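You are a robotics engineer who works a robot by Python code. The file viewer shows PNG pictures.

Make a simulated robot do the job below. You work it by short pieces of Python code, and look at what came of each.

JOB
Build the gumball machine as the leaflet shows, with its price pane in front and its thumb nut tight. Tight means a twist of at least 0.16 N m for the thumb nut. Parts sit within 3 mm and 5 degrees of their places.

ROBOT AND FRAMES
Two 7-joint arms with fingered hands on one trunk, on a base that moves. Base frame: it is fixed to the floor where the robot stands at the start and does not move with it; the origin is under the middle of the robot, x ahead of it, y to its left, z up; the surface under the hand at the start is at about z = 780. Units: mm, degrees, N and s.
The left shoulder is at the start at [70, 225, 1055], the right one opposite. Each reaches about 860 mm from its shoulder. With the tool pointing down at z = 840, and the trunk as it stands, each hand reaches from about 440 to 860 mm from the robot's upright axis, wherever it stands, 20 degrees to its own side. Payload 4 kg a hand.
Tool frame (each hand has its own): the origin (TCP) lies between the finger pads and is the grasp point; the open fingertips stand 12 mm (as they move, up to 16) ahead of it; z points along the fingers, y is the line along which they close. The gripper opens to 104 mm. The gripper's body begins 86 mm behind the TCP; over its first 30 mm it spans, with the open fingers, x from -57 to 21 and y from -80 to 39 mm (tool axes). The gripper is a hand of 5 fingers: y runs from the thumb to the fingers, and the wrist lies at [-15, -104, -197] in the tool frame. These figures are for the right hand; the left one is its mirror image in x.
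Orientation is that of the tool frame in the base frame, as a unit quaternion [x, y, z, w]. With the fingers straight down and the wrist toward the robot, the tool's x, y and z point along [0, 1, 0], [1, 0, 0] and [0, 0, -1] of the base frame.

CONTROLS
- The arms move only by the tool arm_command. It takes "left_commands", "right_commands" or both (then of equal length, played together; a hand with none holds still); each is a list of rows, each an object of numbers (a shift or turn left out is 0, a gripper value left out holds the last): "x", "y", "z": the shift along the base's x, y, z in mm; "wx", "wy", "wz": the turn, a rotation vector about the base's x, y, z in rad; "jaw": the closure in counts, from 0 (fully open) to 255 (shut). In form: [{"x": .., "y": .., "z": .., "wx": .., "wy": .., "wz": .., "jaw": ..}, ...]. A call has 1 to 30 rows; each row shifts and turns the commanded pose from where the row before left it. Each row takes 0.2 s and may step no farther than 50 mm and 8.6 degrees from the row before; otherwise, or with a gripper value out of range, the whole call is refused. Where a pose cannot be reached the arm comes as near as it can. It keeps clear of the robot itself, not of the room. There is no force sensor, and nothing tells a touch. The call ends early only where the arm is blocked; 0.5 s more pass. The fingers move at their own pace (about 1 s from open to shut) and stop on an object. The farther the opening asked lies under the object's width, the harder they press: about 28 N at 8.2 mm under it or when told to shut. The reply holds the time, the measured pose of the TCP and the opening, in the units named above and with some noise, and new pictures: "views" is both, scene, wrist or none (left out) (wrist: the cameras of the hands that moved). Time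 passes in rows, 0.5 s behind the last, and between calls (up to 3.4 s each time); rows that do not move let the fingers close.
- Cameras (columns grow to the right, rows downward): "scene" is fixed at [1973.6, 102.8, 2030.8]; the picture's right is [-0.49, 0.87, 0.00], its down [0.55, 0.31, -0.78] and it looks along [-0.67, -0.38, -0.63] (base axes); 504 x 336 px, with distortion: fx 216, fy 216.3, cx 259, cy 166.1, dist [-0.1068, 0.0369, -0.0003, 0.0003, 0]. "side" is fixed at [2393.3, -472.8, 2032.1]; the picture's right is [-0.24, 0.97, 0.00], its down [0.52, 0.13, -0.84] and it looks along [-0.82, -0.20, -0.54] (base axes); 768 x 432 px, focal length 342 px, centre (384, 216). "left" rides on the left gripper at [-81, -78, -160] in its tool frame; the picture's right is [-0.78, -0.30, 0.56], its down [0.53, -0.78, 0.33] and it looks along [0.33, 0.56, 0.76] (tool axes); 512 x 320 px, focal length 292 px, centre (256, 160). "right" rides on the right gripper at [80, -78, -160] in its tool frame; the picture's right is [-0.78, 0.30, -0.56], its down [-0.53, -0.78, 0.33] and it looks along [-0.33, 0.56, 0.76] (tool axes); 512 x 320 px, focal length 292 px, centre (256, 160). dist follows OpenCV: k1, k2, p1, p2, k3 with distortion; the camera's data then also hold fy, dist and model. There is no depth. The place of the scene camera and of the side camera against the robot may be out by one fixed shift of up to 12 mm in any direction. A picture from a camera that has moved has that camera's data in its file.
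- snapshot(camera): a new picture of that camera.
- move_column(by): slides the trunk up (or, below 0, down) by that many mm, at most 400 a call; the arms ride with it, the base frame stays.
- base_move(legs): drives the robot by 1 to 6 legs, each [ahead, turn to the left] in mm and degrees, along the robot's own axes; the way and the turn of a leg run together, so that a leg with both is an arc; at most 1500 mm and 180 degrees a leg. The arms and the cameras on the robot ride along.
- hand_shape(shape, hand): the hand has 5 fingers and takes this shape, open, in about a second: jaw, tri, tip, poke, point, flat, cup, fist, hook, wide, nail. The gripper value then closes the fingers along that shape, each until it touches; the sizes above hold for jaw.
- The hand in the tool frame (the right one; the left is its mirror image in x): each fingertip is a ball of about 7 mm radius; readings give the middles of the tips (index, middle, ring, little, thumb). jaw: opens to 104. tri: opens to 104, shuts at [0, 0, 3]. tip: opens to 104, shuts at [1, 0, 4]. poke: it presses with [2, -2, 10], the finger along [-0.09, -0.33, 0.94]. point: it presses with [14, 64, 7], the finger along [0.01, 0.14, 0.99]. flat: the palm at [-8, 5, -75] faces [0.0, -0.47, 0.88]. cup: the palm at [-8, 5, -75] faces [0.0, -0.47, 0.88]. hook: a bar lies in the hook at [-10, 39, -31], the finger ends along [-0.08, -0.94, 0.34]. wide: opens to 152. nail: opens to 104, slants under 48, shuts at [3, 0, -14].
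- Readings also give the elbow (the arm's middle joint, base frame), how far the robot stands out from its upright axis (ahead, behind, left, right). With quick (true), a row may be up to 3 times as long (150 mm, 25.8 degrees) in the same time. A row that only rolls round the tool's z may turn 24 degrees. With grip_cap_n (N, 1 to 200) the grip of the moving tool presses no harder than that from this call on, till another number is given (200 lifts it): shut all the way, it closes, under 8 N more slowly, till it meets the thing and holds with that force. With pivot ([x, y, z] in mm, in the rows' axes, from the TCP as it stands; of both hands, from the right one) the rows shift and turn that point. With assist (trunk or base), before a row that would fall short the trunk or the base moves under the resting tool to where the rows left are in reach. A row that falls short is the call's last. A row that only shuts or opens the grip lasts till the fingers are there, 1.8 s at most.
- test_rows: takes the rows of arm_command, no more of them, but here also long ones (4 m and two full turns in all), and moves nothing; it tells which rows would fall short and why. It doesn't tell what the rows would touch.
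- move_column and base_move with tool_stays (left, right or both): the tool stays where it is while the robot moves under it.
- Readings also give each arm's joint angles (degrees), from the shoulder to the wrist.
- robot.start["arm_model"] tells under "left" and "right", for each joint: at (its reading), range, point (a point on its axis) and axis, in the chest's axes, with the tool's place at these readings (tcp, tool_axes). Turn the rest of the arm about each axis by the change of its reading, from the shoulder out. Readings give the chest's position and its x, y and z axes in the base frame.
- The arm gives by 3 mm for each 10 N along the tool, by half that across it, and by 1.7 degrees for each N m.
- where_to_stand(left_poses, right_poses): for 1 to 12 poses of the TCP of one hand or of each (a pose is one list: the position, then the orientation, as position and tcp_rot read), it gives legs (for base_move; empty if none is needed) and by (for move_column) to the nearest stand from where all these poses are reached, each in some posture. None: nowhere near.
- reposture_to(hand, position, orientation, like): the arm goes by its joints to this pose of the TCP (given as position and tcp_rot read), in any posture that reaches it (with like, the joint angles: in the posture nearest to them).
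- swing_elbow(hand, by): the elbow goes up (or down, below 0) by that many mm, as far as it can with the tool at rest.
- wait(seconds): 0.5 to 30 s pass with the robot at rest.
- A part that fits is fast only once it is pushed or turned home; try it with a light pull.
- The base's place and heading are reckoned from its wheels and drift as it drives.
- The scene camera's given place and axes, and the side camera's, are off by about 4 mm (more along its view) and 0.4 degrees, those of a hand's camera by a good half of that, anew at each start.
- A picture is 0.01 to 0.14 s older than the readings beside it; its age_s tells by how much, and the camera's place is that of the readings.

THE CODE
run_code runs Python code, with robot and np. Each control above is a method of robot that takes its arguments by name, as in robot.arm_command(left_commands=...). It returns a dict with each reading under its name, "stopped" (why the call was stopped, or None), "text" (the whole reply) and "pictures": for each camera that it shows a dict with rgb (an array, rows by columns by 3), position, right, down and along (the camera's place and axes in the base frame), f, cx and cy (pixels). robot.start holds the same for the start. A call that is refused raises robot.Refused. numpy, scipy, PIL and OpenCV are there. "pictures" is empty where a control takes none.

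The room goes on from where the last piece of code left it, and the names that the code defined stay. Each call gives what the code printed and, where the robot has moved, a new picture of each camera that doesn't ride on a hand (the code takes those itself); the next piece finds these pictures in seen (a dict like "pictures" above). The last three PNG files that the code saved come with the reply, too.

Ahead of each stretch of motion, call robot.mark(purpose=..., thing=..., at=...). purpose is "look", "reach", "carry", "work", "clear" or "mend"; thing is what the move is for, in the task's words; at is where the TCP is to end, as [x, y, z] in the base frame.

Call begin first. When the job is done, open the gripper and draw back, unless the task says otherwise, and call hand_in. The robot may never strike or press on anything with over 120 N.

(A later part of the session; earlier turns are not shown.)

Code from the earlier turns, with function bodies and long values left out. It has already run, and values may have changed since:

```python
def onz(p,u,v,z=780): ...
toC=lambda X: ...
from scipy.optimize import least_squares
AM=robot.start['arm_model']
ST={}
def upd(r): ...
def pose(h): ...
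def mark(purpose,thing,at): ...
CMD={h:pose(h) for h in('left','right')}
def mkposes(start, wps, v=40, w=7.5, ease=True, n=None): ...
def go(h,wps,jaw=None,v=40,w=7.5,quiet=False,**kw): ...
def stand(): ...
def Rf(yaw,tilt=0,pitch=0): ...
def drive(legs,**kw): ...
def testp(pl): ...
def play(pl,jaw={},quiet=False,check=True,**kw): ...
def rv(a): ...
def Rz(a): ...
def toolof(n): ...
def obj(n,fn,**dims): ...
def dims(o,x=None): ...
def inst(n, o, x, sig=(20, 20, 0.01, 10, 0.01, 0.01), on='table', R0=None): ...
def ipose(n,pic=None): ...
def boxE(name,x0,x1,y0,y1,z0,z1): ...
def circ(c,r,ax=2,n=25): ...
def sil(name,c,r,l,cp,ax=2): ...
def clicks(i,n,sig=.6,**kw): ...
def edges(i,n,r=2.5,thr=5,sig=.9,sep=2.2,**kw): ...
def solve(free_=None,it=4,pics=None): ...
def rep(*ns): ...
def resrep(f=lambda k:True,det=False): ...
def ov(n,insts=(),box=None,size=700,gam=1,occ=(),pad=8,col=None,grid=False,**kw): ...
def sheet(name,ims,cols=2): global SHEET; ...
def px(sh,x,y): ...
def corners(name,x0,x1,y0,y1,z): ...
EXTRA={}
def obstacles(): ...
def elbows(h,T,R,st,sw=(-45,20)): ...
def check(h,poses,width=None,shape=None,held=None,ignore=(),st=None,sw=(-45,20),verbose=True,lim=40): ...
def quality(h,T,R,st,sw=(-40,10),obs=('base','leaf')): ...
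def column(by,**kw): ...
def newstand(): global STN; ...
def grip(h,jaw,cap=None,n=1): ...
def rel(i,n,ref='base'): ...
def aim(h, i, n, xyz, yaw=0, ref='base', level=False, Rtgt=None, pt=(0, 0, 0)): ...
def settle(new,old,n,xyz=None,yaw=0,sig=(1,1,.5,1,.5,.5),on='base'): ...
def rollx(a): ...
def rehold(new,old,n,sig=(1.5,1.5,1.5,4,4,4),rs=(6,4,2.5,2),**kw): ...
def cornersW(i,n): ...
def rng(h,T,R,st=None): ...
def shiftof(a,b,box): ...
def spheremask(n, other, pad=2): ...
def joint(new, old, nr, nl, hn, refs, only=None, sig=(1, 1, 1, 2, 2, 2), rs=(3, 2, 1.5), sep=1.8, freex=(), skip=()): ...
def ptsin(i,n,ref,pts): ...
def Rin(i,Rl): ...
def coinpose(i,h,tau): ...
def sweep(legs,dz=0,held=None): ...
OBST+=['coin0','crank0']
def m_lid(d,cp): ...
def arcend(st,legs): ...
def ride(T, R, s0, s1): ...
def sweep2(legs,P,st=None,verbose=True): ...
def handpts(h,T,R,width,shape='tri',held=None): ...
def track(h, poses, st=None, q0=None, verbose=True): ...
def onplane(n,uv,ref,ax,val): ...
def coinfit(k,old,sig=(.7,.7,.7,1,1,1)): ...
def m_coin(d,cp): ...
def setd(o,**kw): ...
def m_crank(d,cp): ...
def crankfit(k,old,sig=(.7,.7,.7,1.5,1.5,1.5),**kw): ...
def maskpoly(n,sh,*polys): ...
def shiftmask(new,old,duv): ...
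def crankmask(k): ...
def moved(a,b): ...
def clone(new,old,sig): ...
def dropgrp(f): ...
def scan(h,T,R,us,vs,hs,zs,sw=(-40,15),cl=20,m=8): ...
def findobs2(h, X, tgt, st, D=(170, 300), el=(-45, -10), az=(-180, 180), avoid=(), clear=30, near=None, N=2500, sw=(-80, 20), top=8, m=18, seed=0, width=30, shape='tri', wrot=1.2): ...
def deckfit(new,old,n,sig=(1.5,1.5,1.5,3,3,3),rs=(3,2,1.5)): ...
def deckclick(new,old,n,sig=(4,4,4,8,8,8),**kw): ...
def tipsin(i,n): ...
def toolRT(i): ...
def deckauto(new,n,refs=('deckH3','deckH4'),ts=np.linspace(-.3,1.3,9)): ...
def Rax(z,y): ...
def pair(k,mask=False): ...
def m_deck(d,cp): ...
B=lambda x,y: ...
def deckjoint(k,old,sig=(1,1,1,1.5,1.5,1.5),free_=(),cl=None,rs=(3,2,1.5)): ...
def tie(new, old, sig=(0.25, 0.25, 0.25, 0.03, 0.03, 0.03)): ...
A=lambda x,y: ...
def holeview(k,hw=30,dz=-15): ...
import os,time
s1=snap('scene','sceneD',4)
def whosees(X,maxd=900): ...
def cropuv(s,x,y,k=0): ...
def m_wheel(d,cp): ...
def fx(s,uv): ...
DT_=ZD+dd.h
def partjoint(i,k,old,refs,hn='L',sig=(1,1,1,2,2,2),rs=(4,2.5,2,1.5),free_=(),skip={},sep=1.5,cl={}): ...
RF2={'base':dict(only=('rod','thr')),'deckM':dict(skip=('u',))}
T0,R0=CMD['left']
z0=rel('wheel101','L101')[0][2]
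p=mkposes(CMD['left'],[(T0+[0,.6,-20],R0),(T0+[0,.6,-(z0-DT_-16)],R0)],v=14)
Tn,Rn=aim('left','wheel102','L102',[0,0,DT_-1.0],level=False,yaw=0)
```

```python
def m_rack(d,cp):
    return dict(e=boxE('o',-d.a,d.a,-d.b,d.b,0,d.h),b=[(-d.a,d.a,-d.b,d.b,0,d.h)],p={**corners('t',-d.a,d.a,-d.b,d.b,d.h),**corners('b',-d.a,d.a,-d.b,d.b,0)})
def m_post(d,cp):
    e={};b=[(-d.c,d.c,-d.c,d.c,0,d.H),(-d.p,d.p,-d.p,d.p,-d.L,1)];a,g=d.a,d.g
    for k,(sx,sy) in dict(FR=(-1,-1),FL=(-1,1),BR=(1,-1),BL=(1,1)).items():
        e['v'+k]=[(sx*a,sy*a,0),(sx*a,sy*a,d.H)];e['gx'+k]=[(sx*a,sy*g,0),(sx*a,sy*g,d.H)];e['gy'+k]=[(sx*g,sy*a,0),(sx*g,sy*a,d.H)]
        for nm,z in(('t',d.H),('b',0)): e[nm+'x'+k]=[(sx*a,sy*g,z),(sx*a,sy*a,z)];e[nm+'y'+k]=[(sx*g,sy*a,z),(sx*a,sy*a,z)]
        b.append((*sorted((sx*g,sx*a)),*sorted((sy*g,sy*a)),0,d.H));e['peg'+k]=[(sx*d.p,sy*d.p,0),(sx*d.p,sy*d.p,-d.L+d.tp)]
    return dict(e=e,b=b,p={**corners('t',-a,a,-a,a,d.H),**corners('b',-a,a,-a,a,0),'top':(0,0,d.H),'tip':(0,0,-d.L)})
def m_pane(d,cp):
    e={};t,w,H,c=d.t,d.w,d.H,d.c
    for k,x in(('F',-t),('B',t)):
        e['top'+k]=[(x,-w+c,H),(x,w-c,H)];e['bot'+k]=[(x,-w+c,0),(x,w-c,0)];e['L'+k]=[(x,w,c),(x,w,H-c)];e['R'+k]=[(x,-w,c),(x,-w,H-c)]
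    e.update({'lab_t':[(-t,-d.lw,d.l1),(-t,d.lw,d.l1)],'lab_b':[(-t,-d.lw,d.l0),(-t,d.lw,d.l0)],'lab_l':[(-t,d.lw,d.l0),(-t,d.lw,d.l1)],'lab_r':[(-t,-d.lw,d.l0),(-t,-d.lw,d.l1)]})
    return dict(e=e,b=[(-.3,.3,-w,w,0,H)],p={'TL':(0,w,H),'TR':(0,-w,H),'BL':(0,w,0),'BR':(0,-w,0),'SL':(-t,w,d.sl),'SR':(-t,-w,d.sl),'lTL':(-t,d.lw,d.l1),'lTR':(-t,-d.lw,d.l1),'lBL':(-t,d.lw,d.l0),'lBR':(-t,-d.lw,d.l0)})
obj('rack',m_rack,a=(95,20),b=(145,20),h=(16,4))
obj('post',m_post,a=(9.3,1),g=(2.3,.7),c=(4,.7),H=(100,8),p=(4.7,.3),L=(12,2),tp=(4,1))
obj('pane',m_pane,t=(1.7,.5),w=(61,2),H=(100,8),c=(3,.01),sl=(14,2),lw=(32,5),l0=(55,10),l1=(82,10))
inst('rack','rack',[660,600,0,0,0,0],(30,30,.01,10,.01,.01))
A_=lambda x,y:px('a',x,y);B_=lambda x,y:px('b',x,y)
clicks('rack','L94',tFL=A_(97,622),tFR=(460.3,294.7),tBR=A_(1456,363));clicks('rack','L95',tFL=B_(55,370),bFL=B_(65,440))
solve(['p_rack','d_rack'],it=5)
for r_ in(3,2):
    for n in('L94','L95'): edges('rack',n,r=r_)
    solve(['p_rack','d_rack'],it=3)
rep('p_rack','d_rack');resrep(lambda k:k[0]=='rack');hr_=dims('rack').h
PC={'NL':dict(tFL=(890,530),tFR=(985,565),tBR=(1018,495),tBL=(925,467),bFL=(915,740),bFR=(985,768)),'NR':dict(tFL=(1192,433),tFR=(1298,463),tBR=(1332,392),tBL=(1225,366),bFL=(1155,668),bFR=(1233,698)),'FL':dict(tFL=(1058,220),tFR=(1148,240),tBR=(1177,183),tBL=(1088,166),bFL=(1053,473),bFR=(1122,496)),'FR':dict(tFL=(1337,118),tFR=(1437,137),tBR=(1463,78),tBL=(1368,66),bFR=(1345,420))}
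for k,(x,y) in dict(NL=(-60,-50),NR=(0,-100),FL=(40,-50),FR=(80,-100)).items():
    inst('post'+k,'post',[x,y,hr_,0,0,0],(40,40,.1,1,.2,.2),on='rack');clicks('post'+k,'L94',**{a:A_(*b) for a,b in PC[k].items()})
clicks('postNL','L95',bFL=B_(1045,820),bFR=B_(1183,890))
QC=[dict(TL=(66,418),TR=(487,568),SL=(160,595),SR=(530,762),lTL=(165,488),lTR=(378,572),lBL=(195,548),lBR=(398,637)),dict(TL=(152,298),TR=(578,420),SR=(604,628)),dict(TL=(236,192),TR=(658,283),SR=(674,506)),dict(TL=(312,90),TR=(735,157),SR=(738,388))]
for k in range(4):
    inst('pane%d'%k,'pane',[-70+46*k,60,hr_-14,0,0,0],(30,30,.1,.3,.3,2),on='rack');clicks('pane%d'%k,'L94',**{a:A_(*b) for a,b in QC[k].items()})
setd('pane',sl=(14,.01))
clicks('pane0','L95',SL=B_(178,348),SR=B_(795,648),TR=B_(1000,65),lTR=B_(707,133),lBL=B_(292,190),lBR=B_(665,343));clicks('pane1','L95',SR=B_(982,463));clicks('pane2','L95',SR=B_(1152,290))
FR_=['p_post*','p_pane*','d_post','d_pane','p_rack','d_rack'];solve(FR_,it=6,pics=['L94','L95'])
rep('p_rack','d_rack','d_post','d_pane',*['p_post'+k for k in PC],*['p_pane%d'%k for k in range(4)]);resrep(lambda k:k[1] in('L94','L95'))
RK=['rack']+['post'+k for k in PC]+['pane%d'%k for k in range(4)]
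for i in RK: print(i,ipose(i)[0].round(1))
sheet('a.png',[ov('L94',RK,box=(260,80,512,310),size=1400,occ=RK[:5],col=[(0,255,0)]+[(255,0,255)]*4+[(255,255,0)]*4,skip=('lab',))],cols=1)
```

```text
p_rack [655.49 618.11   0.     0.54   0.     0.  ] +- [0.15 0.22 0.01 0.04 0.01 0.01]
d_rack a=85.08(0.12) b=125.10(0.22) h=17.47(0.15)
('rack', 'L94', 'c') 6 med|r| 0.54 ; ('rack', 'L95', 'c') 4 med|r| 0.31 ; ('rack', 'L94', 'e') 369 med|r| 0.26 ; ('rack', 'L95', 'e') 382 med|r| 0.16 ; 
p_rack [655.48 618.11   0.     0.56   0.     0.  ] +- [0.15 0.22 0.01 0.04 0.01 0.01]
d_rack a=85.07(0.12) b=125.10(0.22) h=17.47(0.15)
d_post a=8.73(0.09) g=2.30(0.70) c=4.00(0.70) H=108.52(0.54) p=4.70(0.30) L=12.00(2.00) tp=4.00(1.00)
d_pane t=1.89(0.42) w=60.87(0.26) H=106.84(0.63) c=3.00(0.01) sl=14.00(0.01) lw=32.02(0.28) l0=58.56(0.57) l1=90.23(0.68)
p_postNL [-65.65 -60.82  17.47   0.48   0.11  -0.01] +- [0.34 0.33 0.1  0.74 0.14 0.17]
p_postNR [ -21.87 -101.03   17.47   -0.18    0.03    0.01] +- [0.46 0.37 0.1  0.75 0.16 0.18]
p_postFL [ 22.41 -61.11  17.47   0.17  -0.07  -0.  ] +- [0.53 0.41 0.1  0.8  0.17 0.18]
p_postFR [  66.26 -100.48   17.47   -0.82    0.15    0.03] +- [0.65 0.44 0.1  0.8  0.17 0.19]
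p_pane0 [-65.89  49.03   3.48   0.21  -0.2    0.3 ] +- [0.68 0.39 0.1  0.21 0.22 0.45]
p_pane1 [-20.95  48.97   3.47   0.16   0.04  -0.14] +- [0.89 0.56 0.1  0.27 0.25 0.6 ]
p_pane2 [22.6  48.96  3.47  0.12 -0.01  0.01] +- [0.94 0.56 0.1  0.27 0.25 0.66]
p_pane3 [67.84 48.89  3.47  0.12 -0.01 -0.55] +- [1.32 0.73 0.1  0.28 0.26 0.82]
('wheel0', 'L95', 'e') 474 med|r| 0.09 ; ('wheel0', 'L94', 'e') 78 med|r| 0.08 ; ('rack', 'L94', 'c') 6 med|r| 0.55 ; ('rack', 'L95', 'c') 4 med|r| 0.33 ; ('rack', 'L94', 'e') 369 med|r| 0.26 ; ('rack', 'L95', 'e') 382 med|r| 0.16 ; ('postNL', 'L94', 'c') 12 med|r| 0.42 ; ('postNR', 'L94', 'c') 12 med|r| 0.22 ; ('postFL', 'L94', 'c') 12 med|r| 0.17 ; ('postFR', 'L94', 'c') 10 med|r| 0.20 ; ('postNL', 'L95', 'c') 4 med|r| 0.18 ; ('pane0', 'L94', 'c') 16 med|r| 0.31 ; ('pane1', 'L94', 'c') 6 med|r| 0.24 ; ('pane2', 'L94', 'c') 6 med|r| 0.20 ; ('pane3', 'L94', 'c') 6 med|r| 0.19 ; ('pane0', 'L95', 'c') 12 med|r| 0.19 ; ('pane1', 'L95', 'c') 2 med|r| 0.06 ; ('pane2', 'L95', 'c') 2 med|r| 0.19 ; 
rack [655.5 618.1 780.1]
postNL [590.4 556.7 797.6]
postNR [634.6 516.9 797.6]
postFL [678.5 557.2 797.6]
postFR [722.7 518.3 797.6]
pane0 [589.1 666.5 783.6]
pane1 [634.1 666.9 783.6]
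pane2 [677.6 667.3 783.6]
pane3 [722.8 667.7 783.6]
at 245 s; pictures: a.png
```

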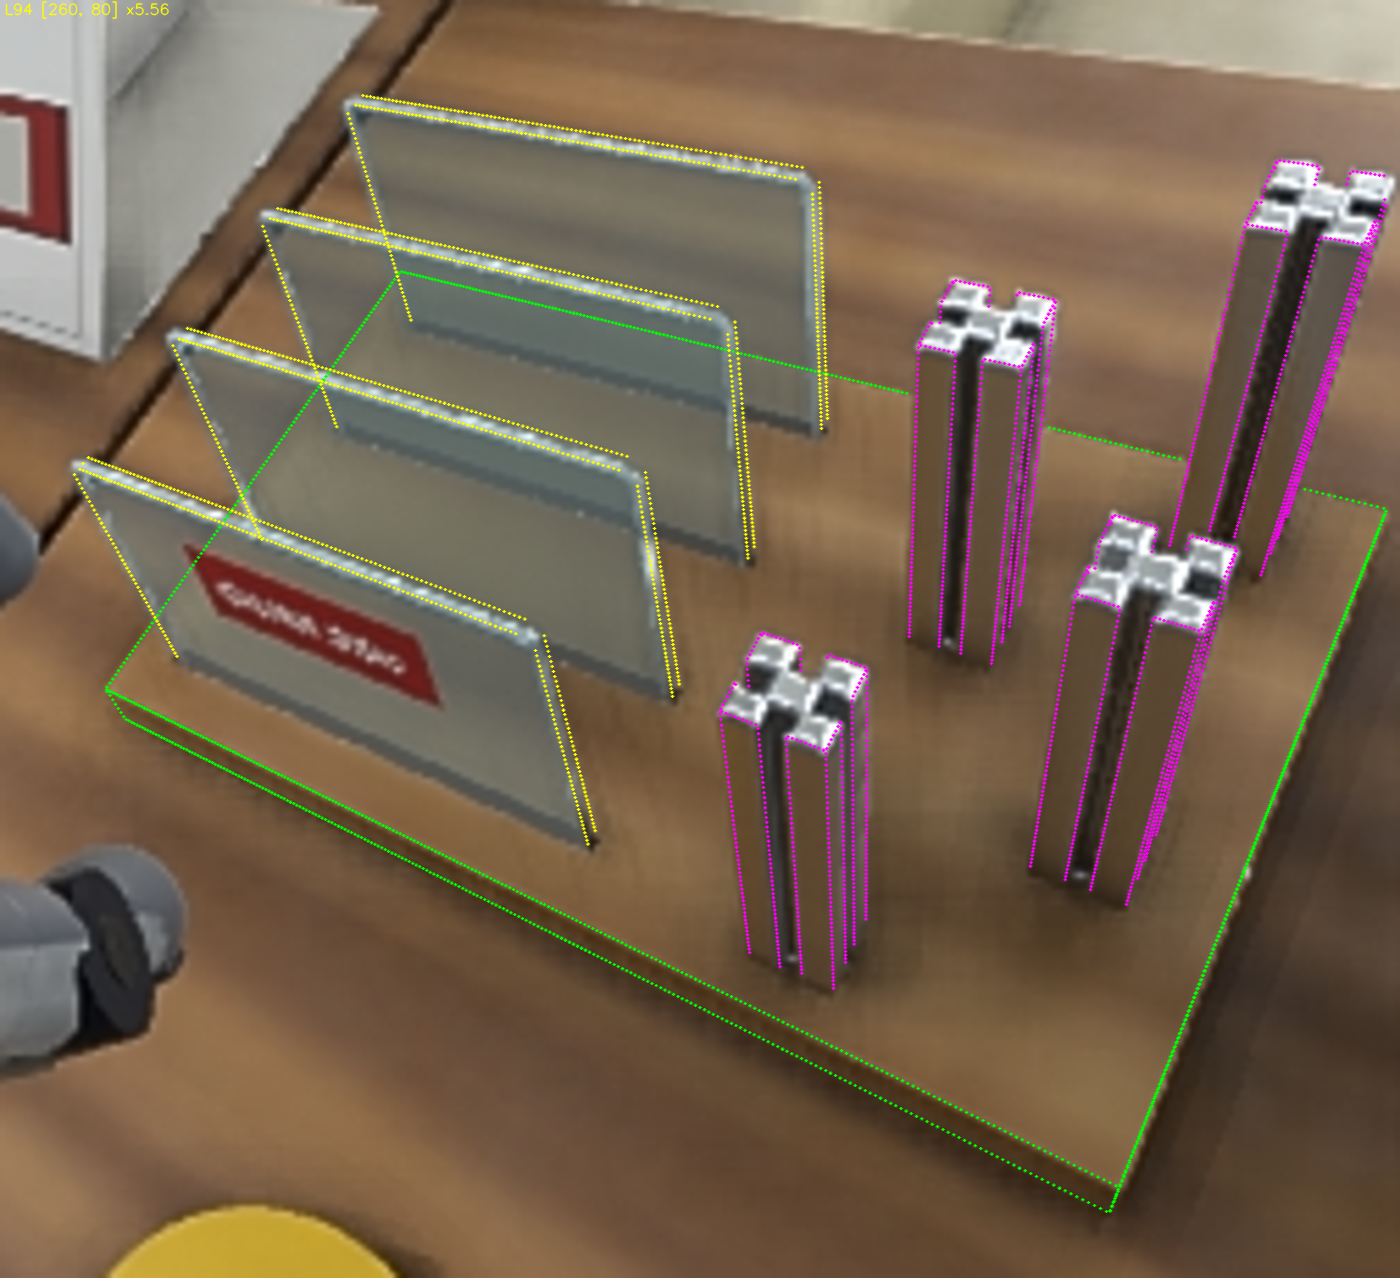

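```python
EXTRA.pop('rack',None)
for i in RK:
    if i not in OBST: OBST.append(i)
OO=obstacles();Tb,Rb=ipose('base');ZT=Tb[2]+DT_
def Mp(x,y,z): return Tb+Rb@np.array([x,y,0.])+[0,0,z-Tb[2]]
KPS={}
KPS['barpick']=[[(np.array([667,-1,790.]),Rf(-93.3,0,0))]]
KPS['barplace']=[[(Mp(0,34,z),Rf(-1.5,0,0)) for z in(950,1100)]]
KPS['postFRpick']=[[(np.array([722.7,518.3,z]),Rf(y,0,p)) for z in(894,940)] for y in(0,90,-90) for p in(0,15)]
for nm,x,y in(('FL',-66,66),('FR',-66,-66),('BL',66,66),('BR',66,-66)): KPS['post'+nm]=[[(Mp(x,y,z),Rf(yw-1.5,0,p)) for z in(1014,1050)] for yw in(0,-90) for p in(0,15)]
KPS['pane3pick']=[[(np.array([722.8,667.7,z]),Rf(0,0,0)) for z in(878,920)]]
KPS['pane0pick']=[[(np.array([589,666.5,z]),Rf(0,0,0)) for z in(878,920)]]
for nm,x,y,yw in(('F',-66,0,0),('B',66,0,0),('L',0,66,-90),('R',0,-66,-90)): KPS['pane'+nm]=[[(Mp(x,y,z),Rf(yw-1.5,0,0)) for z in(1013,1135)]]
KPS['lidpick']=[[(np.array([674.6,159.3,803]),Rf(6.4+y,0,0))] for y in(0,-90)]
KPS['lidplace']=[[(Mp(0,0,z),Rf(yw-1.5,0,0)) for z in(1050,1110)] for yw in(0,-90)]
def qual(opts,st,h='left',sw=(-45,25)):
    b=-99
    for o in opts:
        m=99
        for T,R in o:
            q=quality(h,T,R,st,sw)
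            m=min(m,-99 if q is None else min(q[1],q[0]))
            if m<=b: break
        b=max(b,m)
        if b>20: break
    return b
t0=time.time();res=[]
for u in(80,130,180):
  for v in(0,60,120,180,240):
    for hd in(-60,-45,-30,-15):
      for z in(1280,1340,1400):
        st=(u,v,hd,z);r_={}
        for k in('pane3pick','paneF','paneR','paneB','paneL','postFRpick','postFR','postBR','postFL','pane0pick','barpick','barplace','lidpick','lidplace'):
            r_[k]=int(qual(KPS[k],st))
            if k in('pane3pick','paneR') and r_[k]<0: break
        else: res.append((st,r_))
print(time.time()-t0,len(res))
for st,r_ in sorted(res,key=lambda x:-sum(min(v,15) for v in x[1].values()))[:25]: print(st,list(r_.values()))
print(list(r_))
```

```text
3.391843318939209 93
(180, 240, -60, 1400) [26, 13, 40, 20, 24, 21, 34, 45, 28, 14, 48, 15, -2, 20]
(130, 240, -60, 1400) [28, 18, 44, 20, 26, 24, 39, 23, 28, 20, 22, 20, -6, 20]
(80, 180, -45, 1400) [36, 16, 35, 26, 32, 25, 32, 36, 20, 28, 18, 21, -11, 21]
(80, 240, -45, 1400) [36, 7, 22, 16, 45, 24, 20, 21, 43, 28, 30, 16, -3, 37]
(80, 120, -30, 1400) [23, 8, 24, 18, 34, 37, 22, 24, 32, 36, 25, 18, -10, 37]
(80, 240, -60, 1400) [27, 17, 47, 24, 31, 20, 43, 27, 20, 26, 23, 24, -17, 24]
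(130, 180, -45, 1400) [31, 10, 32, 21, 28, 29, 28, 35, 29, 28, 27, 20, -15, 43]
(130, 120, -30, 1400) [43, 3, 22, 15, 29, 29, 26, 24, 29, 30, 18, 13, -8, 34]
(130, 240, -45, 1400) [31, 2, 21, 13, 40, 20, 25, 22, 38, 25, 32, 12, -6, 34]
(180, 180, -45, 1400) [31, 4, 29, 18, 24, 25, 23, 33, 27, 25, 31, 15, -13, 39]
(130, 120, -45, 1400) [30, 14, 42, 21, 16, 20, 36, 21, 17, 27, 10, 21, -19, 21]
(180, 180, -60, 1400) [23, 14, 39, 19, 12, 19, 41, 24, 16, 21, 26, 14, -20, 26]
(80, 180, -60, 1400) [20, 17, 46, 24, 19, 23, 23, 29, 19, 25, 6, 18, -20, 33]
(180, 120, -45, 1400) [30, 8, 38, 16, 12, 24, 31, 43, 16, 23, 12, 16, -19, 27]
(130, 180, -60, 1400) [25, 12, 42, 19, 15, 21, 44, 28, 17, 23, 4, 19, -22, 29]
(180, 240, -60, 1340) [21, 11, 42, 17, 22, 15, 35, 21, 23, 13, 22, 13, -31, 37]
(130, 240, -45, 1340) [31, 4, 23, 15, 39, 26, 26, 25, 37, 24, 15, 14, -33, 36]
(180, 180, -45, 1340) [26, 5, 30, 14, 23, 21, 24, 35, 23, 24, 4, 15, -24, 37]
(130, 240, -60, 1340) [24, 10, 46, 16, 25, 17, 41, 25, 24, 19, 6, 17, -43, 40]
(180, 240, -60, 1280) [21, 7, 43, 9, 23, -2, 36, 48, 21, 13, 1, 10, -19, 37]
(80, 240, -45, 1340) [31, 9, 25, 18, 42, 31, 23, 25, 16, 23, -6, 19, -45, 39]
(130, 180, -45, 1340) [30, 11, 34, 18, 26, 23, 29, 37, 24, 24, -11, 19, -43, 41]
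(80, 240, -60, 1340) [21, 14, 49, 21, 29, 20, 45, 28, 18, 23, -22, 16, -42, 43]
(130, 240, -45, 1280) [26, 4, 24, 15, 35, 21, 20, 27, 25, 20, -10, 15, -47, 36]
(80, 180, -45, 1340) [30, 16, 37, 23, 31, 29, 33, 39, 19, 23, -27, 19, -47, 45]
['pane3pick', 'paneF', 'paneR', 'paneB', 'paneL', 'postFRpick', 'postFR', 'postBR', 'postFL', 'pane0pick', 'barpick', 'barplace', 'lidpick', 'lidplace']
at 245 s; pictures: none, as the robot has not moved
```

```python
KPS['lidpick']=[[(np.array([674.6,159.3,803]),Rf(y,0,p))] for y in(-135,-110,-90,-60,-30,0,30,60) for p in(0,-10)]
def qual(opts,st,h='left',sw=(-45,25),enough=30):
    b=-99
    for o in opts:
        m=99
        for T,R in o:
            q=quality(h,T,R,st,sw)
            m=min(m,-99 if q is None else min(q[1],q[0]/1.5))
            if m<=b: break
        b=max(b,m)
        if b>enough: break
    return b
t0=time.time();res=[];KEYS=('pane3pick','paneF','paneR','paneB','paneL','postFRpick','postFR','postBR','postFL','pane0pick','barpick','barplace','lidpick','lidplace')
for u in(0,40,80,120,160):
  for v in(60,100,140,180,220):
    for hd in(-55,-45,-35,-25,-15):
      for z in(1380,1410,1435):
        st=(u,v,hd,z);r_={}
        for k in KEYS:
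            r_[k]=int(qual(KPS[k],st))
            if k in('pane3pick','paneR','paneF') and r_[k]<8: break
        else: res.append((st,r_))
print(time.time()-t0,len(res))
for st,r_ in sorted(res,key=lambda x:-sum(min(v,20) for v in x[1].values()))[:25]: print(st,list(r_.values()))
print(KEYS);print({k:v for k,v in ST.items() if 'stand' in k or 'column' in k or 'trunk' in k or 'out' in k});print(AM['left']['range'])
```

```text
2.7952499389648438 64
(40, 220, -55, 1410) [31, 20, 44, 28, 36, 26, 41, 44, 35, 26, 21, 27, 31, 51]
(80, 220, -55, 1435) [33, 21, 41, 29, 33, 26, 38, 43, 34, 28, 27, 25, 41, 48]
(120, 180, -55, 1435) [30, 18, 46, 25, 22, 24, 40, 49, 25, 26, 24, 20, 41, 36]
(120, 220, -55, 1410) [29, 17, 40, 25, 28, 26, 35, 43, 30, 25, 23, 20, 25, 43]
(120, 220, -55, 1435) [30, 17, 39, 26, 29, 29, 34, 42, 32, 25, 33, 21, 41, 45]
(40, 180, -45, 1410) [21, 19, 36, 29, 37, 28, 34, 35, 36, 32, 16, 25, 27, 49]
(80, 180, -45, 1435) [29, 15, 33, 26, 34, 33, 30, 34, 35, 33, 28, 24, 35, 46]
(0, 220, -55, 1380) [23, 22, 47, 30, 31, 20, 45, 45, 31, 29, 14, 25, 23, 54]
(120, 140, -45, 1435) [23, 14, 38, 23, 22, 28, 34, 41, 25, 30, 22, 23, 39, 37]
(160, 220, -55, 1435) [27, 13, 36, 22, 27, 25, 31, 40, 31, 20, 35, 22, 43, 42]
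(80, 220, -55, 1410) [32, 16, 43, 24, 31, 25, 39, 44, 32, 28, 16, 23, 35, 47]
(160, 180, -55, 1435) [27, 15, 42, 22, 19, 25, 36, 47, 24, 26, 24, 18, 35, 34]
(80, 180, -45, 1410) [36, 15, 34, 27, 33, 21, 31, 36, 32, 28, 16, 21, 29, 47]
(80, 220, -45, 1410) [35, 11, 27, 20, 41, 31, 31, 35, 41, 31, 25, 20, 31, 40]
(120, 180, -45, 1410) [32, 11, 32, 23, 29, 32, 35, 35, 30, 29, 22, 21, 27, 44]
(120, 180, -45, 1435) [37, 11, 31, 23, 30, 29, 34, 34, 33, 29, 25, 20, 37, 44]
(160, 220, -55, 1410) [27, 12, 37, 21, 25, 23, 32, 42, 29, 19, 26, 21, 29, 41]
(80, 140, -35, 1410) [28, 11, 27, 21, 34, 25, 32, 35, 33, 35, 18, 20, 33, 40]
(80, 180, -55, 1410) [27, 16, 49, 23, 24, 24, 45, 52, 24, 24, 13, 23, 34, 38]
(120, 180, -55, 1410) [29, 18, 47, 24, 20, 25, 41, 50, 22, 25, 12, 19, 25, 34]
(160, 140, -45, 1435) [34, 10, 35, 23, 19, 29, 30, 39, 24, 27, 22, 19, 36, 34]
(80, 140, -45, 1410) [14, 19, 41, 27, 25, 27, 38, 43, 25, 29, 14, 21, 31, 39]
(120, 140, -45, 1410) [33, 15, 39, 22, 21, 23, 34, 42, 22, 26, 11, 22, 27, 35]
(40, 220, -45, 1380) [39, 15, 29, 23, 43, 16, 35, 37, 31, 30, 14, 24, 25, 43]
(40, 140, -35, 1380) [18, 14, 29, 23, 35, 20, 35, 36, 27, 34, 12, 23, 25, 42]
('pane3pick', 'paneF', 'paneR', 'paneB', 'paneL', 'postFRpick', 'postFR', 'postBR', 'postFL', 'pane0pick', 'barpick', 'barplace', 'lidpick', 'lidplace')
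{'trunk travel left (down, up)': [-837.0, 103.0], 'stands out': [670.0, 270.0, 308.0, 491.0], "left joints allow a turn about the tool's z of": [10.0, -130.0], "right joints allow a turn about the tool's z of": [80.0, -210.0], 'right hand out of reach, approached as far as the arm can': 'row 7 (row 7: joint 1, 2 at its end (1 is at the shoulder); short by 8.0 mm and 2.0 degrees)'}
[[-66.0, 170.0], [-23.0, 147.0], [-147.0, 147.0], [2.0, 144.0], [-164.0, 164.0], [-115.0, 115.0], [-172.0, 172.0]]
at 245 s; pictures: none, as the robot has not moved
```

```python
mark('clear','wheel',[590,-60,1125])
grip('left',178)
tipsnow=np.array(ST['left_fingertips'])[[0,4]];Tt,Rt_=toolof('L103');Tw_,Rw_=ipose('wheel103','L103');print(((tipsnow@Rt_.T+Tt)-Tw_)@Rw_)
column(88)
pair(104)
settle('wheelM','wheel103','L103',xyz=[0,0,DT_],yaw=0,sig=(1,1,2,3,.7,.7))
for r_ in(3,2,1.5):
    edges('wheelM','L104',r=r_,occ=['base'],sep=1.5);edges('deckM','L104',r=max(2,r_),occ=['base','wheelM'],skip=('u',));solve(['p_wheelM','pic_L104'],it=2)
rep('p_wheelM','pic_L104');print(DT_);resrep(lambda k:k[1]=='L104')
sheet('a.png',[ov('L104',['wheelM','deckM'],box=(220,110,460,320),size=750,gam=.7,occ=['wheelM','deckM','bodyM']),ov('L104',[],box=(220,110,460,320),size=750,gam=.7)],cols=2)
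sheet('b.png',[ov('R104',[],box=(0,0,512,320),size=1024)])
```

```text
left w 33.8 [[-0.8, 22.7, 4.4], [9.5, -3.5, -47.3], [25.0, -8.2, -57.0], [37.0, -7.9, -63.9], [-1.7, -25.2, 2.7]] t 246.7 None {}
[[ 10.66 -22.62   9.61]
 [ 13.08  25.25   9.  ]]
left err [-3.7  2.4  2.7] right err [-3.4 -0.   0.9] chest [ -56.2  -15.  1429.6] None
p_wheelM [ -0.23   0.83 140.05  -1.62  -0.34   0.22] +- [0.15 0.23 0.47 0.23 0.3  0.37]
pic_L104 [ 0.43 -1.25  0.95 -0.05  0.01 -0.1 ] +- [0.19 0.24 0.31 0.08 0.08 0.06]
138.04151538151456
('wheelM', 'L104', 'e') 386 med|r| 0.14 ; ('deckM', 'L104', 'e') 221 med|r| 0.14 ;
at 248 s; pictures: scene, side, a.png, b.png
```

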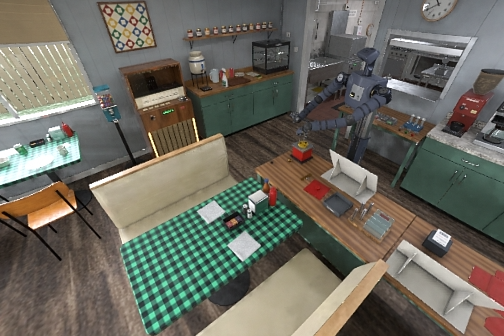

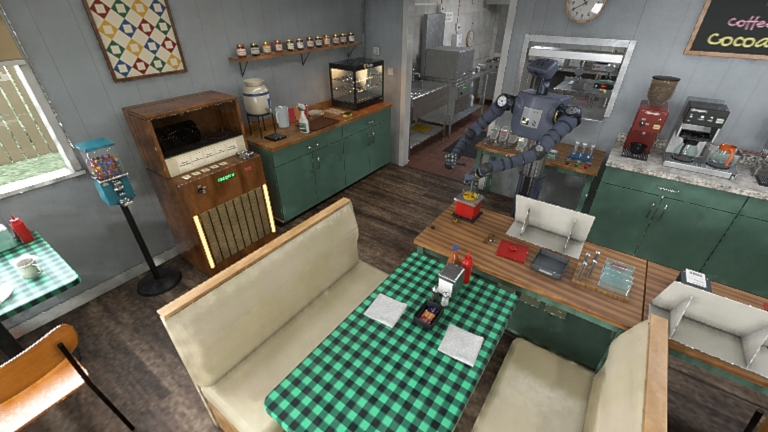

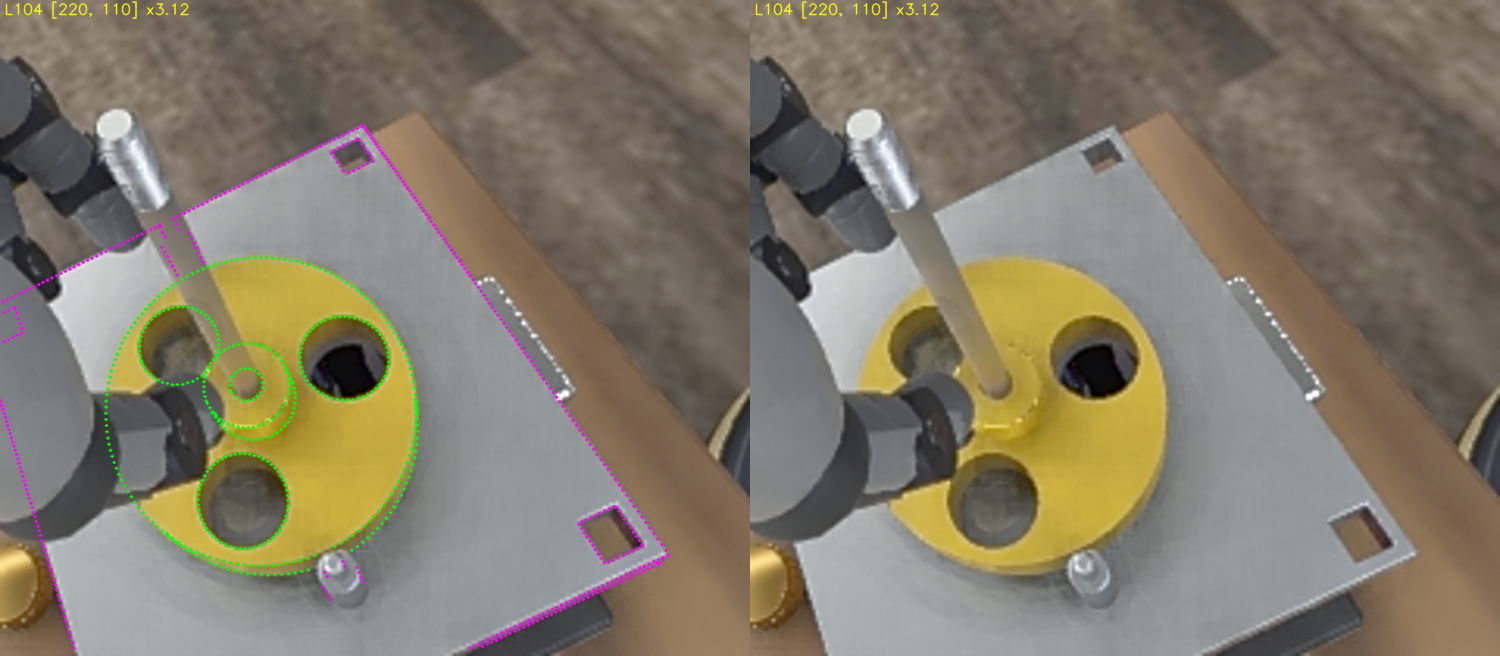

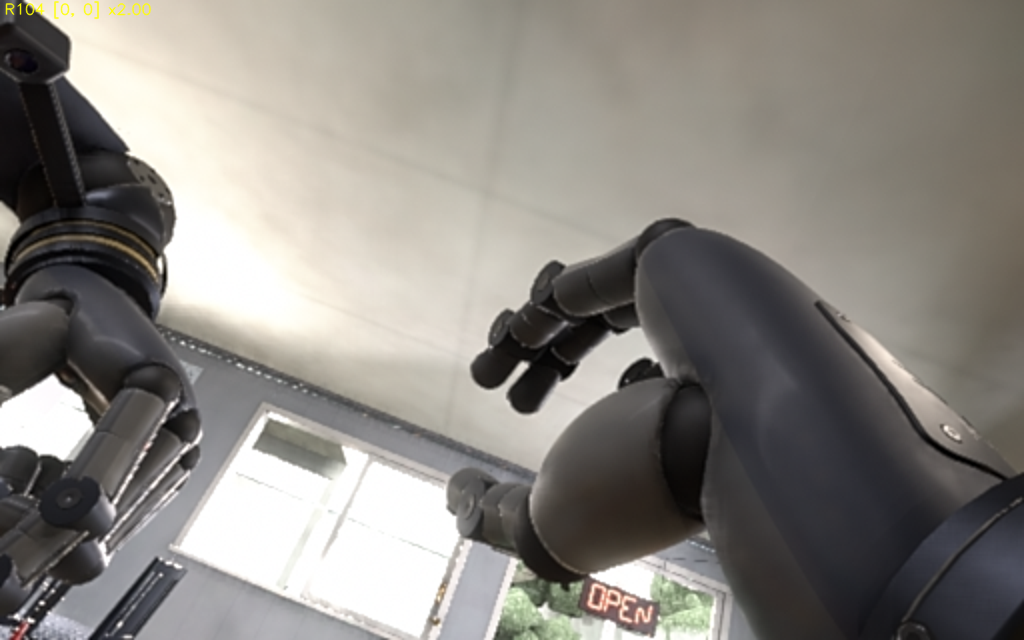

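```python
if 'wheelM' not in OBST: OBST.append('wheelM')
T0,R0=CMD['left']
pL=mkposes(CMD['left'],[(T0+[14,3,45],R0),(np.array([540,-150,1115.]),Rf(-85,-10,3)),(np.array([600,-30,1125.]),Rf(-65,0,5))],v=45)
check('left',pL,width=34,shape='tip');print(testp({'left':pL}))
s0=stand();print(s0)
from scipy.optimize import minimize
goal=np.array([85,185,-50.])
def lg(x): return [[-45,x[0]],[x[1],0],[-35,x[2]]]
r_=least_squares(lambda x:np.array(arcend(s0,lg(x))[:3])-goal,[-110,-170,76]);legs=np.round(lg(r_.x),0).tolist();print(legs,arcend(s0,legs))
Tl,Rl=pL[-1];Tr,Rr=pose('right')
def armpts(h,T,R,El,st):
    s=1 if h=='left' else -1;Sh=Rz(st[2])@[70,225*s,0]+[st[0],st[1],st[3]];W=T+R@[15*s,-104,-197];t=np.linspace(0,1,14)[:,None];return np.c_[np.vstack([W+(El-W)*t,Sh+(El-Sh)*t]),np.full(28,52)]
e=elbows('left',Tl,Rl,s0,(-70,10));print(e[2][[0,-1]].round())
sweep2(legs,{'L':handpts('left',Tl,Rl,100),'R':handpts('right',Tr,Rr,26),'Rarm':armpts('right',Tr,Rr,toC(ST['right_elbow']),s0),'Larm':armpts('left',Tl,Rl,e[2][e[2][:,2].argmin()],s0)})
s3=arcend(s0,legs);print(ride(Tl,Rl,s0,s3)[0].round(),ride(Tr,Rr,s0,s3)[0].round())
print('rear table',[onz(s1,x/3,y/3,z=780).round() for x,y in[(1020,335),(1255,428),(1300,372)]],'legs on floor',[onz(s1,x/3,y/3,z=0).round() for x,y in[(1003,445),(1180,558),(1200,570),(880,345)]])
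```

```text
check 8 {'hand-base': (16, 0, 16)}
True
(np.float64(-56.15821522175661), np.float64(-15.031795072673935), -14.200000000000003, np.float64(1429.6))
[[-45.0, -124.0], [-199.0, 0.0], [-35.0, 88.0]] (np.float64(85.75011633897456), np.float64(184.85226221865264), -50.199999999999996, np.float64(1429.6))
[[ 304.  217. 1201.]
 [ 370.  315. 1397.]]
sweep ends [ 86. 185.] -50.2 {}
[ 608. -213. 1125.] [ 289. -399. 1119.]
rear table [array([-771., -613.,  780.]), array([-832.,  411.,  780.]), array([-1501.,   358.,   780.])] legs on floor [array([-1050.,  -713.,     0.]), array([-951.,  372.,    0.]), array([-948.,  470.,    0.]), array([-1403., -2027.,    -0.])]
at 248 s; pictures: scene, side
```

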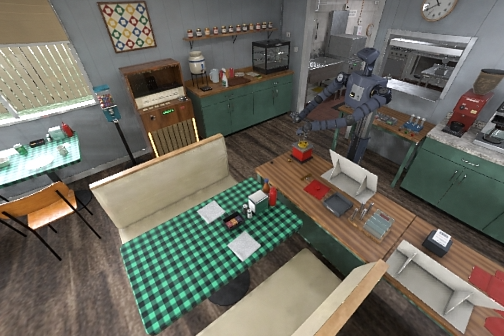

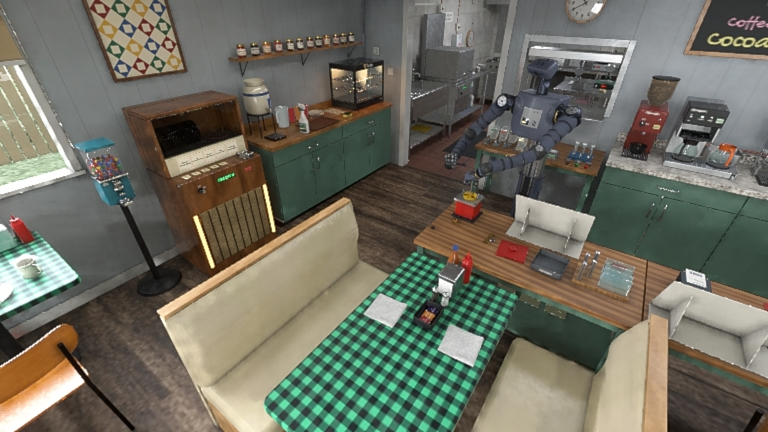

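```python
play({'left':pL})
goal=np.array([72,185,-48.])
def lg(x): return [[0,x[0]],[x[1],0],[0,x[2]]]
s0=stand();r_=least_squares(lambda x:np.array(arcend(s0,lg(x))[:3])-goal,[-110,-230,76]);legs=np.round(lg(r_.x),0).tolist();print(legs)
assert sweep(legs)>25
mark('reach','brush bar',[667,-1,790])
upd(robot.hand_shape(shape='tri',hand='left'))
r=drive(legs);newstand();print(stand(),r['stopped'])
pair(105)
sheet('a.png',[ov('L105',['deckM','base','bar0','wheelM'],box=(0,0,512,320),size=1024,occ=['deckM','bodyM']),ov('R105',['deckM','base','wheelM'],box=(0,0,512,320),size=1024,occ=['deckM','bodyM'])],cols=1)
```

```text
EXTRA {"left joints allow a turn about the tool's z of": [70.0, -180.0]}
left at [ 599.1  -27.5 1130.2] ypr [-65.    4.9   0.2] err [-0.9  2.5  5.2] [ 0.1 -0.2 -0. ] w 30.9 q [63, 39, -67, 80, 81, -51, -18] elb [ 348  317 1315] {'cam': 288, 'wrist': 270, 'fore': 341, 'leaf': 221} n 8 t 250.4
[[0.0, -108.0], [-238.0, 0.0], [0.0, 75.0]]
sweep ends [ 70. 186.] -47.2 {}
left [ 598.28 -183.98 1129.6 ] ypr [-98.78   4.95   0.17] w 101.4 q [62.9, 39.4, -66.8, 80.9, 80.3, -51.0, -17.6] elb [ 586.08  241.32 1312.3 ]
right [ 285.54 -382.92 1120.8 ] ypr [-7.4  86.99 -0.8 ] w 26.5 q [16.9, 36.9, -39.1, 66.1, 20.7, 64.6, 25.6] elb [-132.49 -205.71 1174.6 ]
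t 260.8 chest [  63.75  193.25 1430.  ] head -48.2 stopped None
(np.float64(63.7482729180414), np.float64(193.25241964841453), -48.2, np.float64(1430.0)) None
at 261 s; pictures: scene, side, a.png
```

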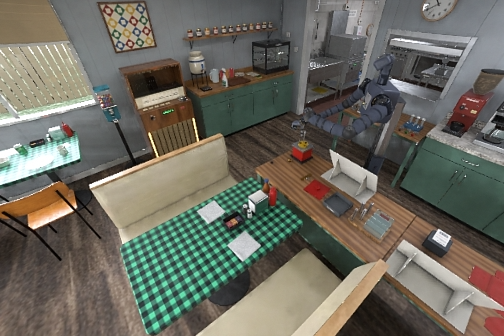

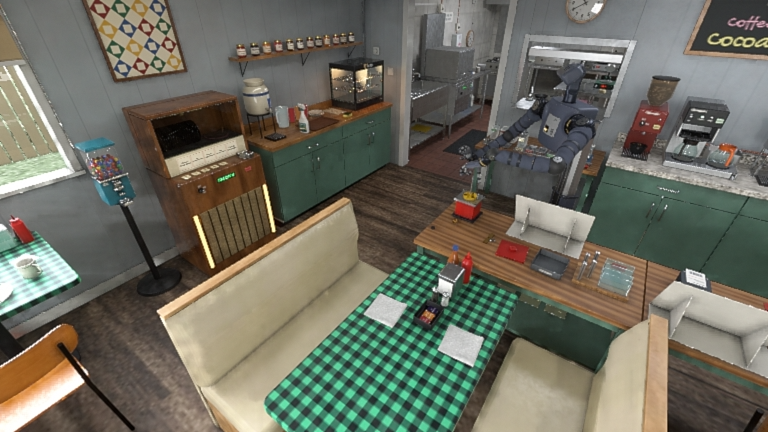

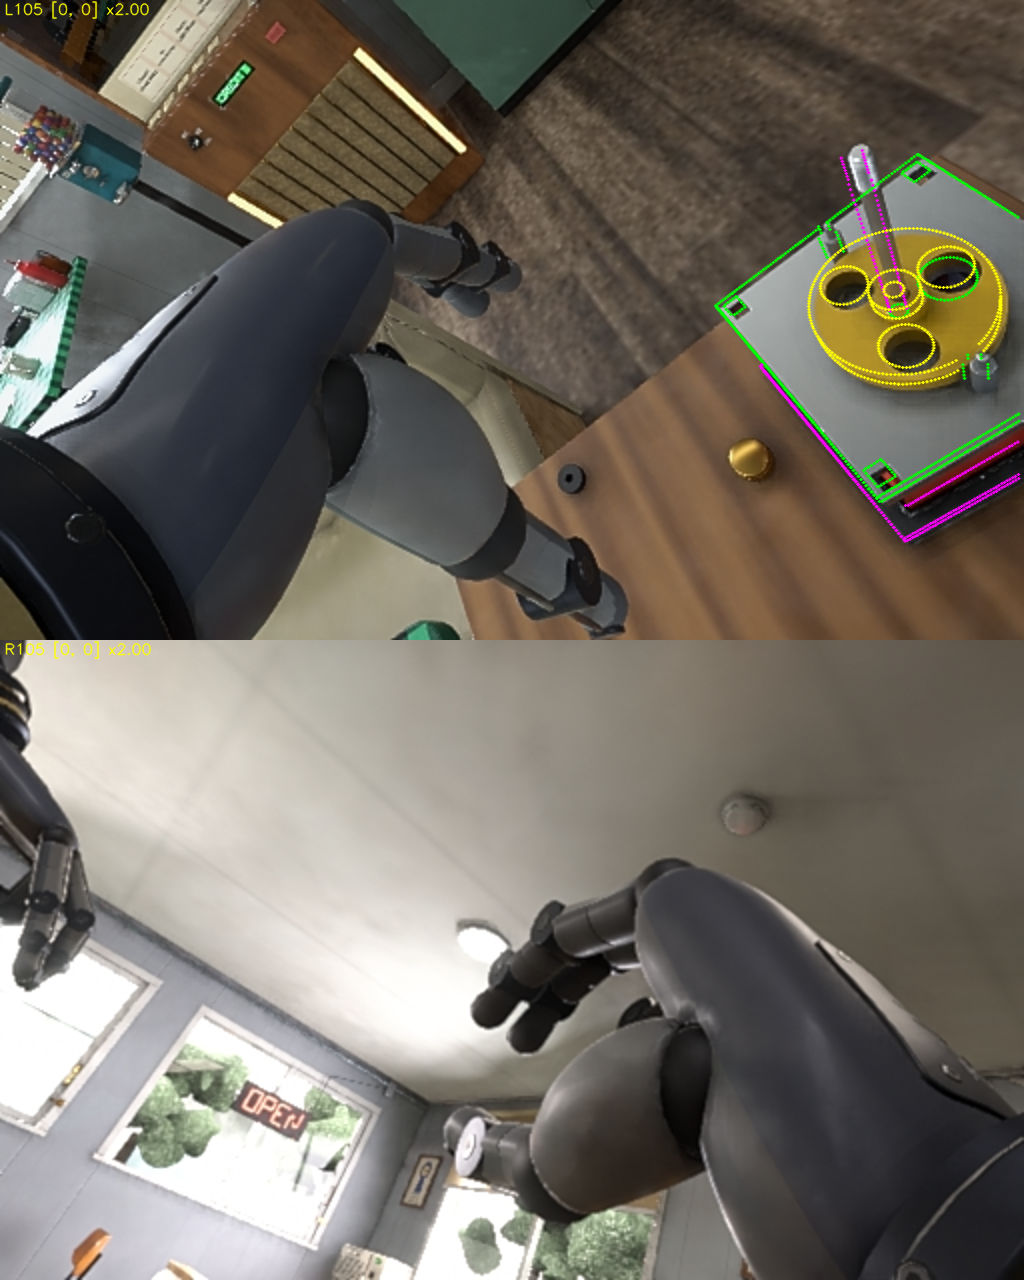

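```python
for r_ in(6,4,2.5,2):
    edges('wheelM','L105',r=r_,occ=['base'],sep=2,only=('top','p','hub'));edges('deckM','L105',r=r_,occ=['base','wheelM'],skip=('u','ob','big','hole'));edges('base','L105',r=r_,only=('rod','thr'),occ=['wheelM','deckM']);solve(['st_11','pic_L105'],it=2)
rep('st_10','st_11','pic_L105');resrep(lambda k:k[1]=='L105')
def m_nut(d,cp):
    e={'top':circ((0,0,d.H),d.rt),'rim':circ((0,0,d.hk),d.r),'bot':circ((0,0,0),d.r),**sil('s',(0,0,0),d.r,d.hk,cp)}
    return dict(e=e,b=[(0,0,d.r,(0,d.hk)),(0,0,d.rt,(0,d.H))],p={'top':(0,0,d.H),'bot':(0,0,0)})
def m_washer(d,cp):
    e={'top':circ((0,0,d.H),d.r),'hole':circ((0,0,d.H),d.ri,n=13),'bot':circ((0,0,0),d.r),'uhole':circ((0,0,0),d.ri,n=13),**sil('s',(0,0,0),d.r,d.H,cp)}
    return dict(e=e,b=[(0,0,d.r,(0,d.H))],p={'top':(0,0,d.H),'bot':(0,0,0)})
obj('nut',m_nut,r=(15.5,2),rt=(14.5,2),H=(22,4),hk=(17,4));obj('washer',m_washer,r=(13,2),ri=(4.5,.6),H=(9,3))
inst('nut0','nut',[580,-248,0,0,0,0],(15,15,.01,.01,.01,.01));inst('washer0','washer',[733,-332,0,0,0,0],(15,15,.01,.01,.01,.01))
w1=[w for w in whosees([580,-248,795],520) if w[3]>8];w2=[w for w in whosees([733,-332,785],620) if w[3]>8];print(w1,w2)
sheet('a.png',[ov('L105',['deckM','base','wheelM'],box=(340,60,512,280),size=800,occ=['deckM','bodyM','wheelM'])],cols=1)
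sheet('b.png',[ov(w[1],['nut0'],box=(*w[2],25),size=300) for w in w1[:20]],cols=5)
sheet('c.png',[ov(w[1],['washer0'],box=(*w[2],20),size=300) for w in w2[:20]],cols=5)
```

```text
st_10 [2.85 0.88 0.56] +- [0.1  0.1  0.09]
st_11 [ 3.36 -3.08  0.71] +- [0.72 0.77 0.12]
pic_L105 [ 0.01 -0.08  1.11  0.07  0.07  0.01] +- [0.69 0.69 0.38 0.07 0.05 0.09]
('wheelM', 'L105', 'e') 311 med|r| 0.13 ; ('deckM', 'L105', 'e') 235 med|r| 0.12 ; ('base', 'L105', 'e') 71 med|r| 0.32 ; 
[(220, 'R34', [243, 55], 55), (220, 'R35', [244, 54], 54), (282, 'R12', [259, 100], 25), (288, 'R22', [251, 108], 21), (294, 'R11', [242, 108], 28), (305, 'R33', [180, 110], 76), (306, 'R5', [148, 278], 41), (332, 'R31', [205, 254], 21), (333, 'R30', [201, 256], 23), (352, 'R29', [169, 257], 47), (355, 'L103', [198, 284], 11), (355, 'R56', [23, 212], 24), (355, 'R57', [24, 212], 25), (357, 'L73', [310, 13], 13), (361, 'R23', [231, 121], 25), (364, 'R32', [159, 252], 58), (373, 'L78', [358, 65], 65), (373, 'L79', [358, 65], 64), (373, 'L80', [358, 65], 64), (373, 'L81', [358, 65], 64), (399, 'L93', [301, 116], 45), (408, 'L92', [305, 120], 48), (410, 'R94', [95, 311], 9), (422, 'R4', [173, 166], 82), (431, 'L104', [225, 296], 10), (456, 'L91', [329, 144], 71), (457, 'right0', [171, 240], 56), (471, 'L101', [237, 298], 10), (472, 'L64', [285, 177], 38), (472, 'L65', [285, 177], 38), (473, 'L66', [285, 177], 38), (473, 'L67', [285, 177], 39), (473, 'L68', [285, 177], 38), (473, 'L69', [285, 177], 39), (473, 'L70', [286, 177], 38), (473, 'L71', [286, 177], 39), (481, 'L33', [291, 183], 47), (481, 'L36', [291, 183], 47), (481, 'L37', [292, 183], 46), (481, 'L38', [291, 183], 47), (481, 'L39', [291, 182], 46), (481, 'L40', [292, 183], 47), (481, 'L41', [292, 183], 46), (481, 'L42', [292, 183], 47), (481, 'L52',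 [293, 180], 47), (481, 'L53', [293, 180], 47), (481, 'L54', [293, 180], 47), (481, 'L55', [293, 180], 47), (481, 'L56', [293, 180], 47), (481, 'L57', [293, 180], 47), (482, 'L43', [291, 183], 46), (482, 'L44', [291, 183], 46), (482, 'L45', [291, 183], 46), (486, 'L72', [427, 236], 84), (498, 'L87', [344, 161], 87), (498, 'L90', [345, 160], 89), (502, 'L82', [430, 215], 81), (505, 'L89', [346, 161], 89), (509, 'L88', [344, 161], 88), (518, 'L105', [377, 227], 92)] [(157, 'R15', [161, 201], 91), (159, 'R14', [167, 200], 87), (277, 'R13', [149, 223], 83), (378, 'L76', [179, 90], 9), (380, 'L75', [183, 90], 9), (389, 'R33', [203, 245], 30), (398, 'R20', [364, 27], 26), (398, 'R21', [365, 24], 24), (431, 'R12', [333, 63], 37), (431, 'R19', [337, 68], 33), (437, 'R22', [322, 73], 27), (438, 'R11', [318, 69], 31), (469, 'R63', [148, 35], 34), (495, 'R23', [308, 101], 9), (503, 'R4', [269, 197], 11), (525, 'L93', [316, 31], 30), (532, 'L92', [319, 36], 35), (540, 'L72', [318, 262], 25), (570, 'L91', [339, 62], 62), (571, 'L82', [326, 201], 75), (579, 'R51', [255, 50], 50), (592, 'L105', [286, 238], 21), (605, 'L87', [351, 83], 82), (606, 'L90', [351, 81], 81), (613, 'L89', [351, 83], 82), (615, 'L88', [350, 83], 83)]
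at 261 s; pictures: a.png, b.png, c.png
```

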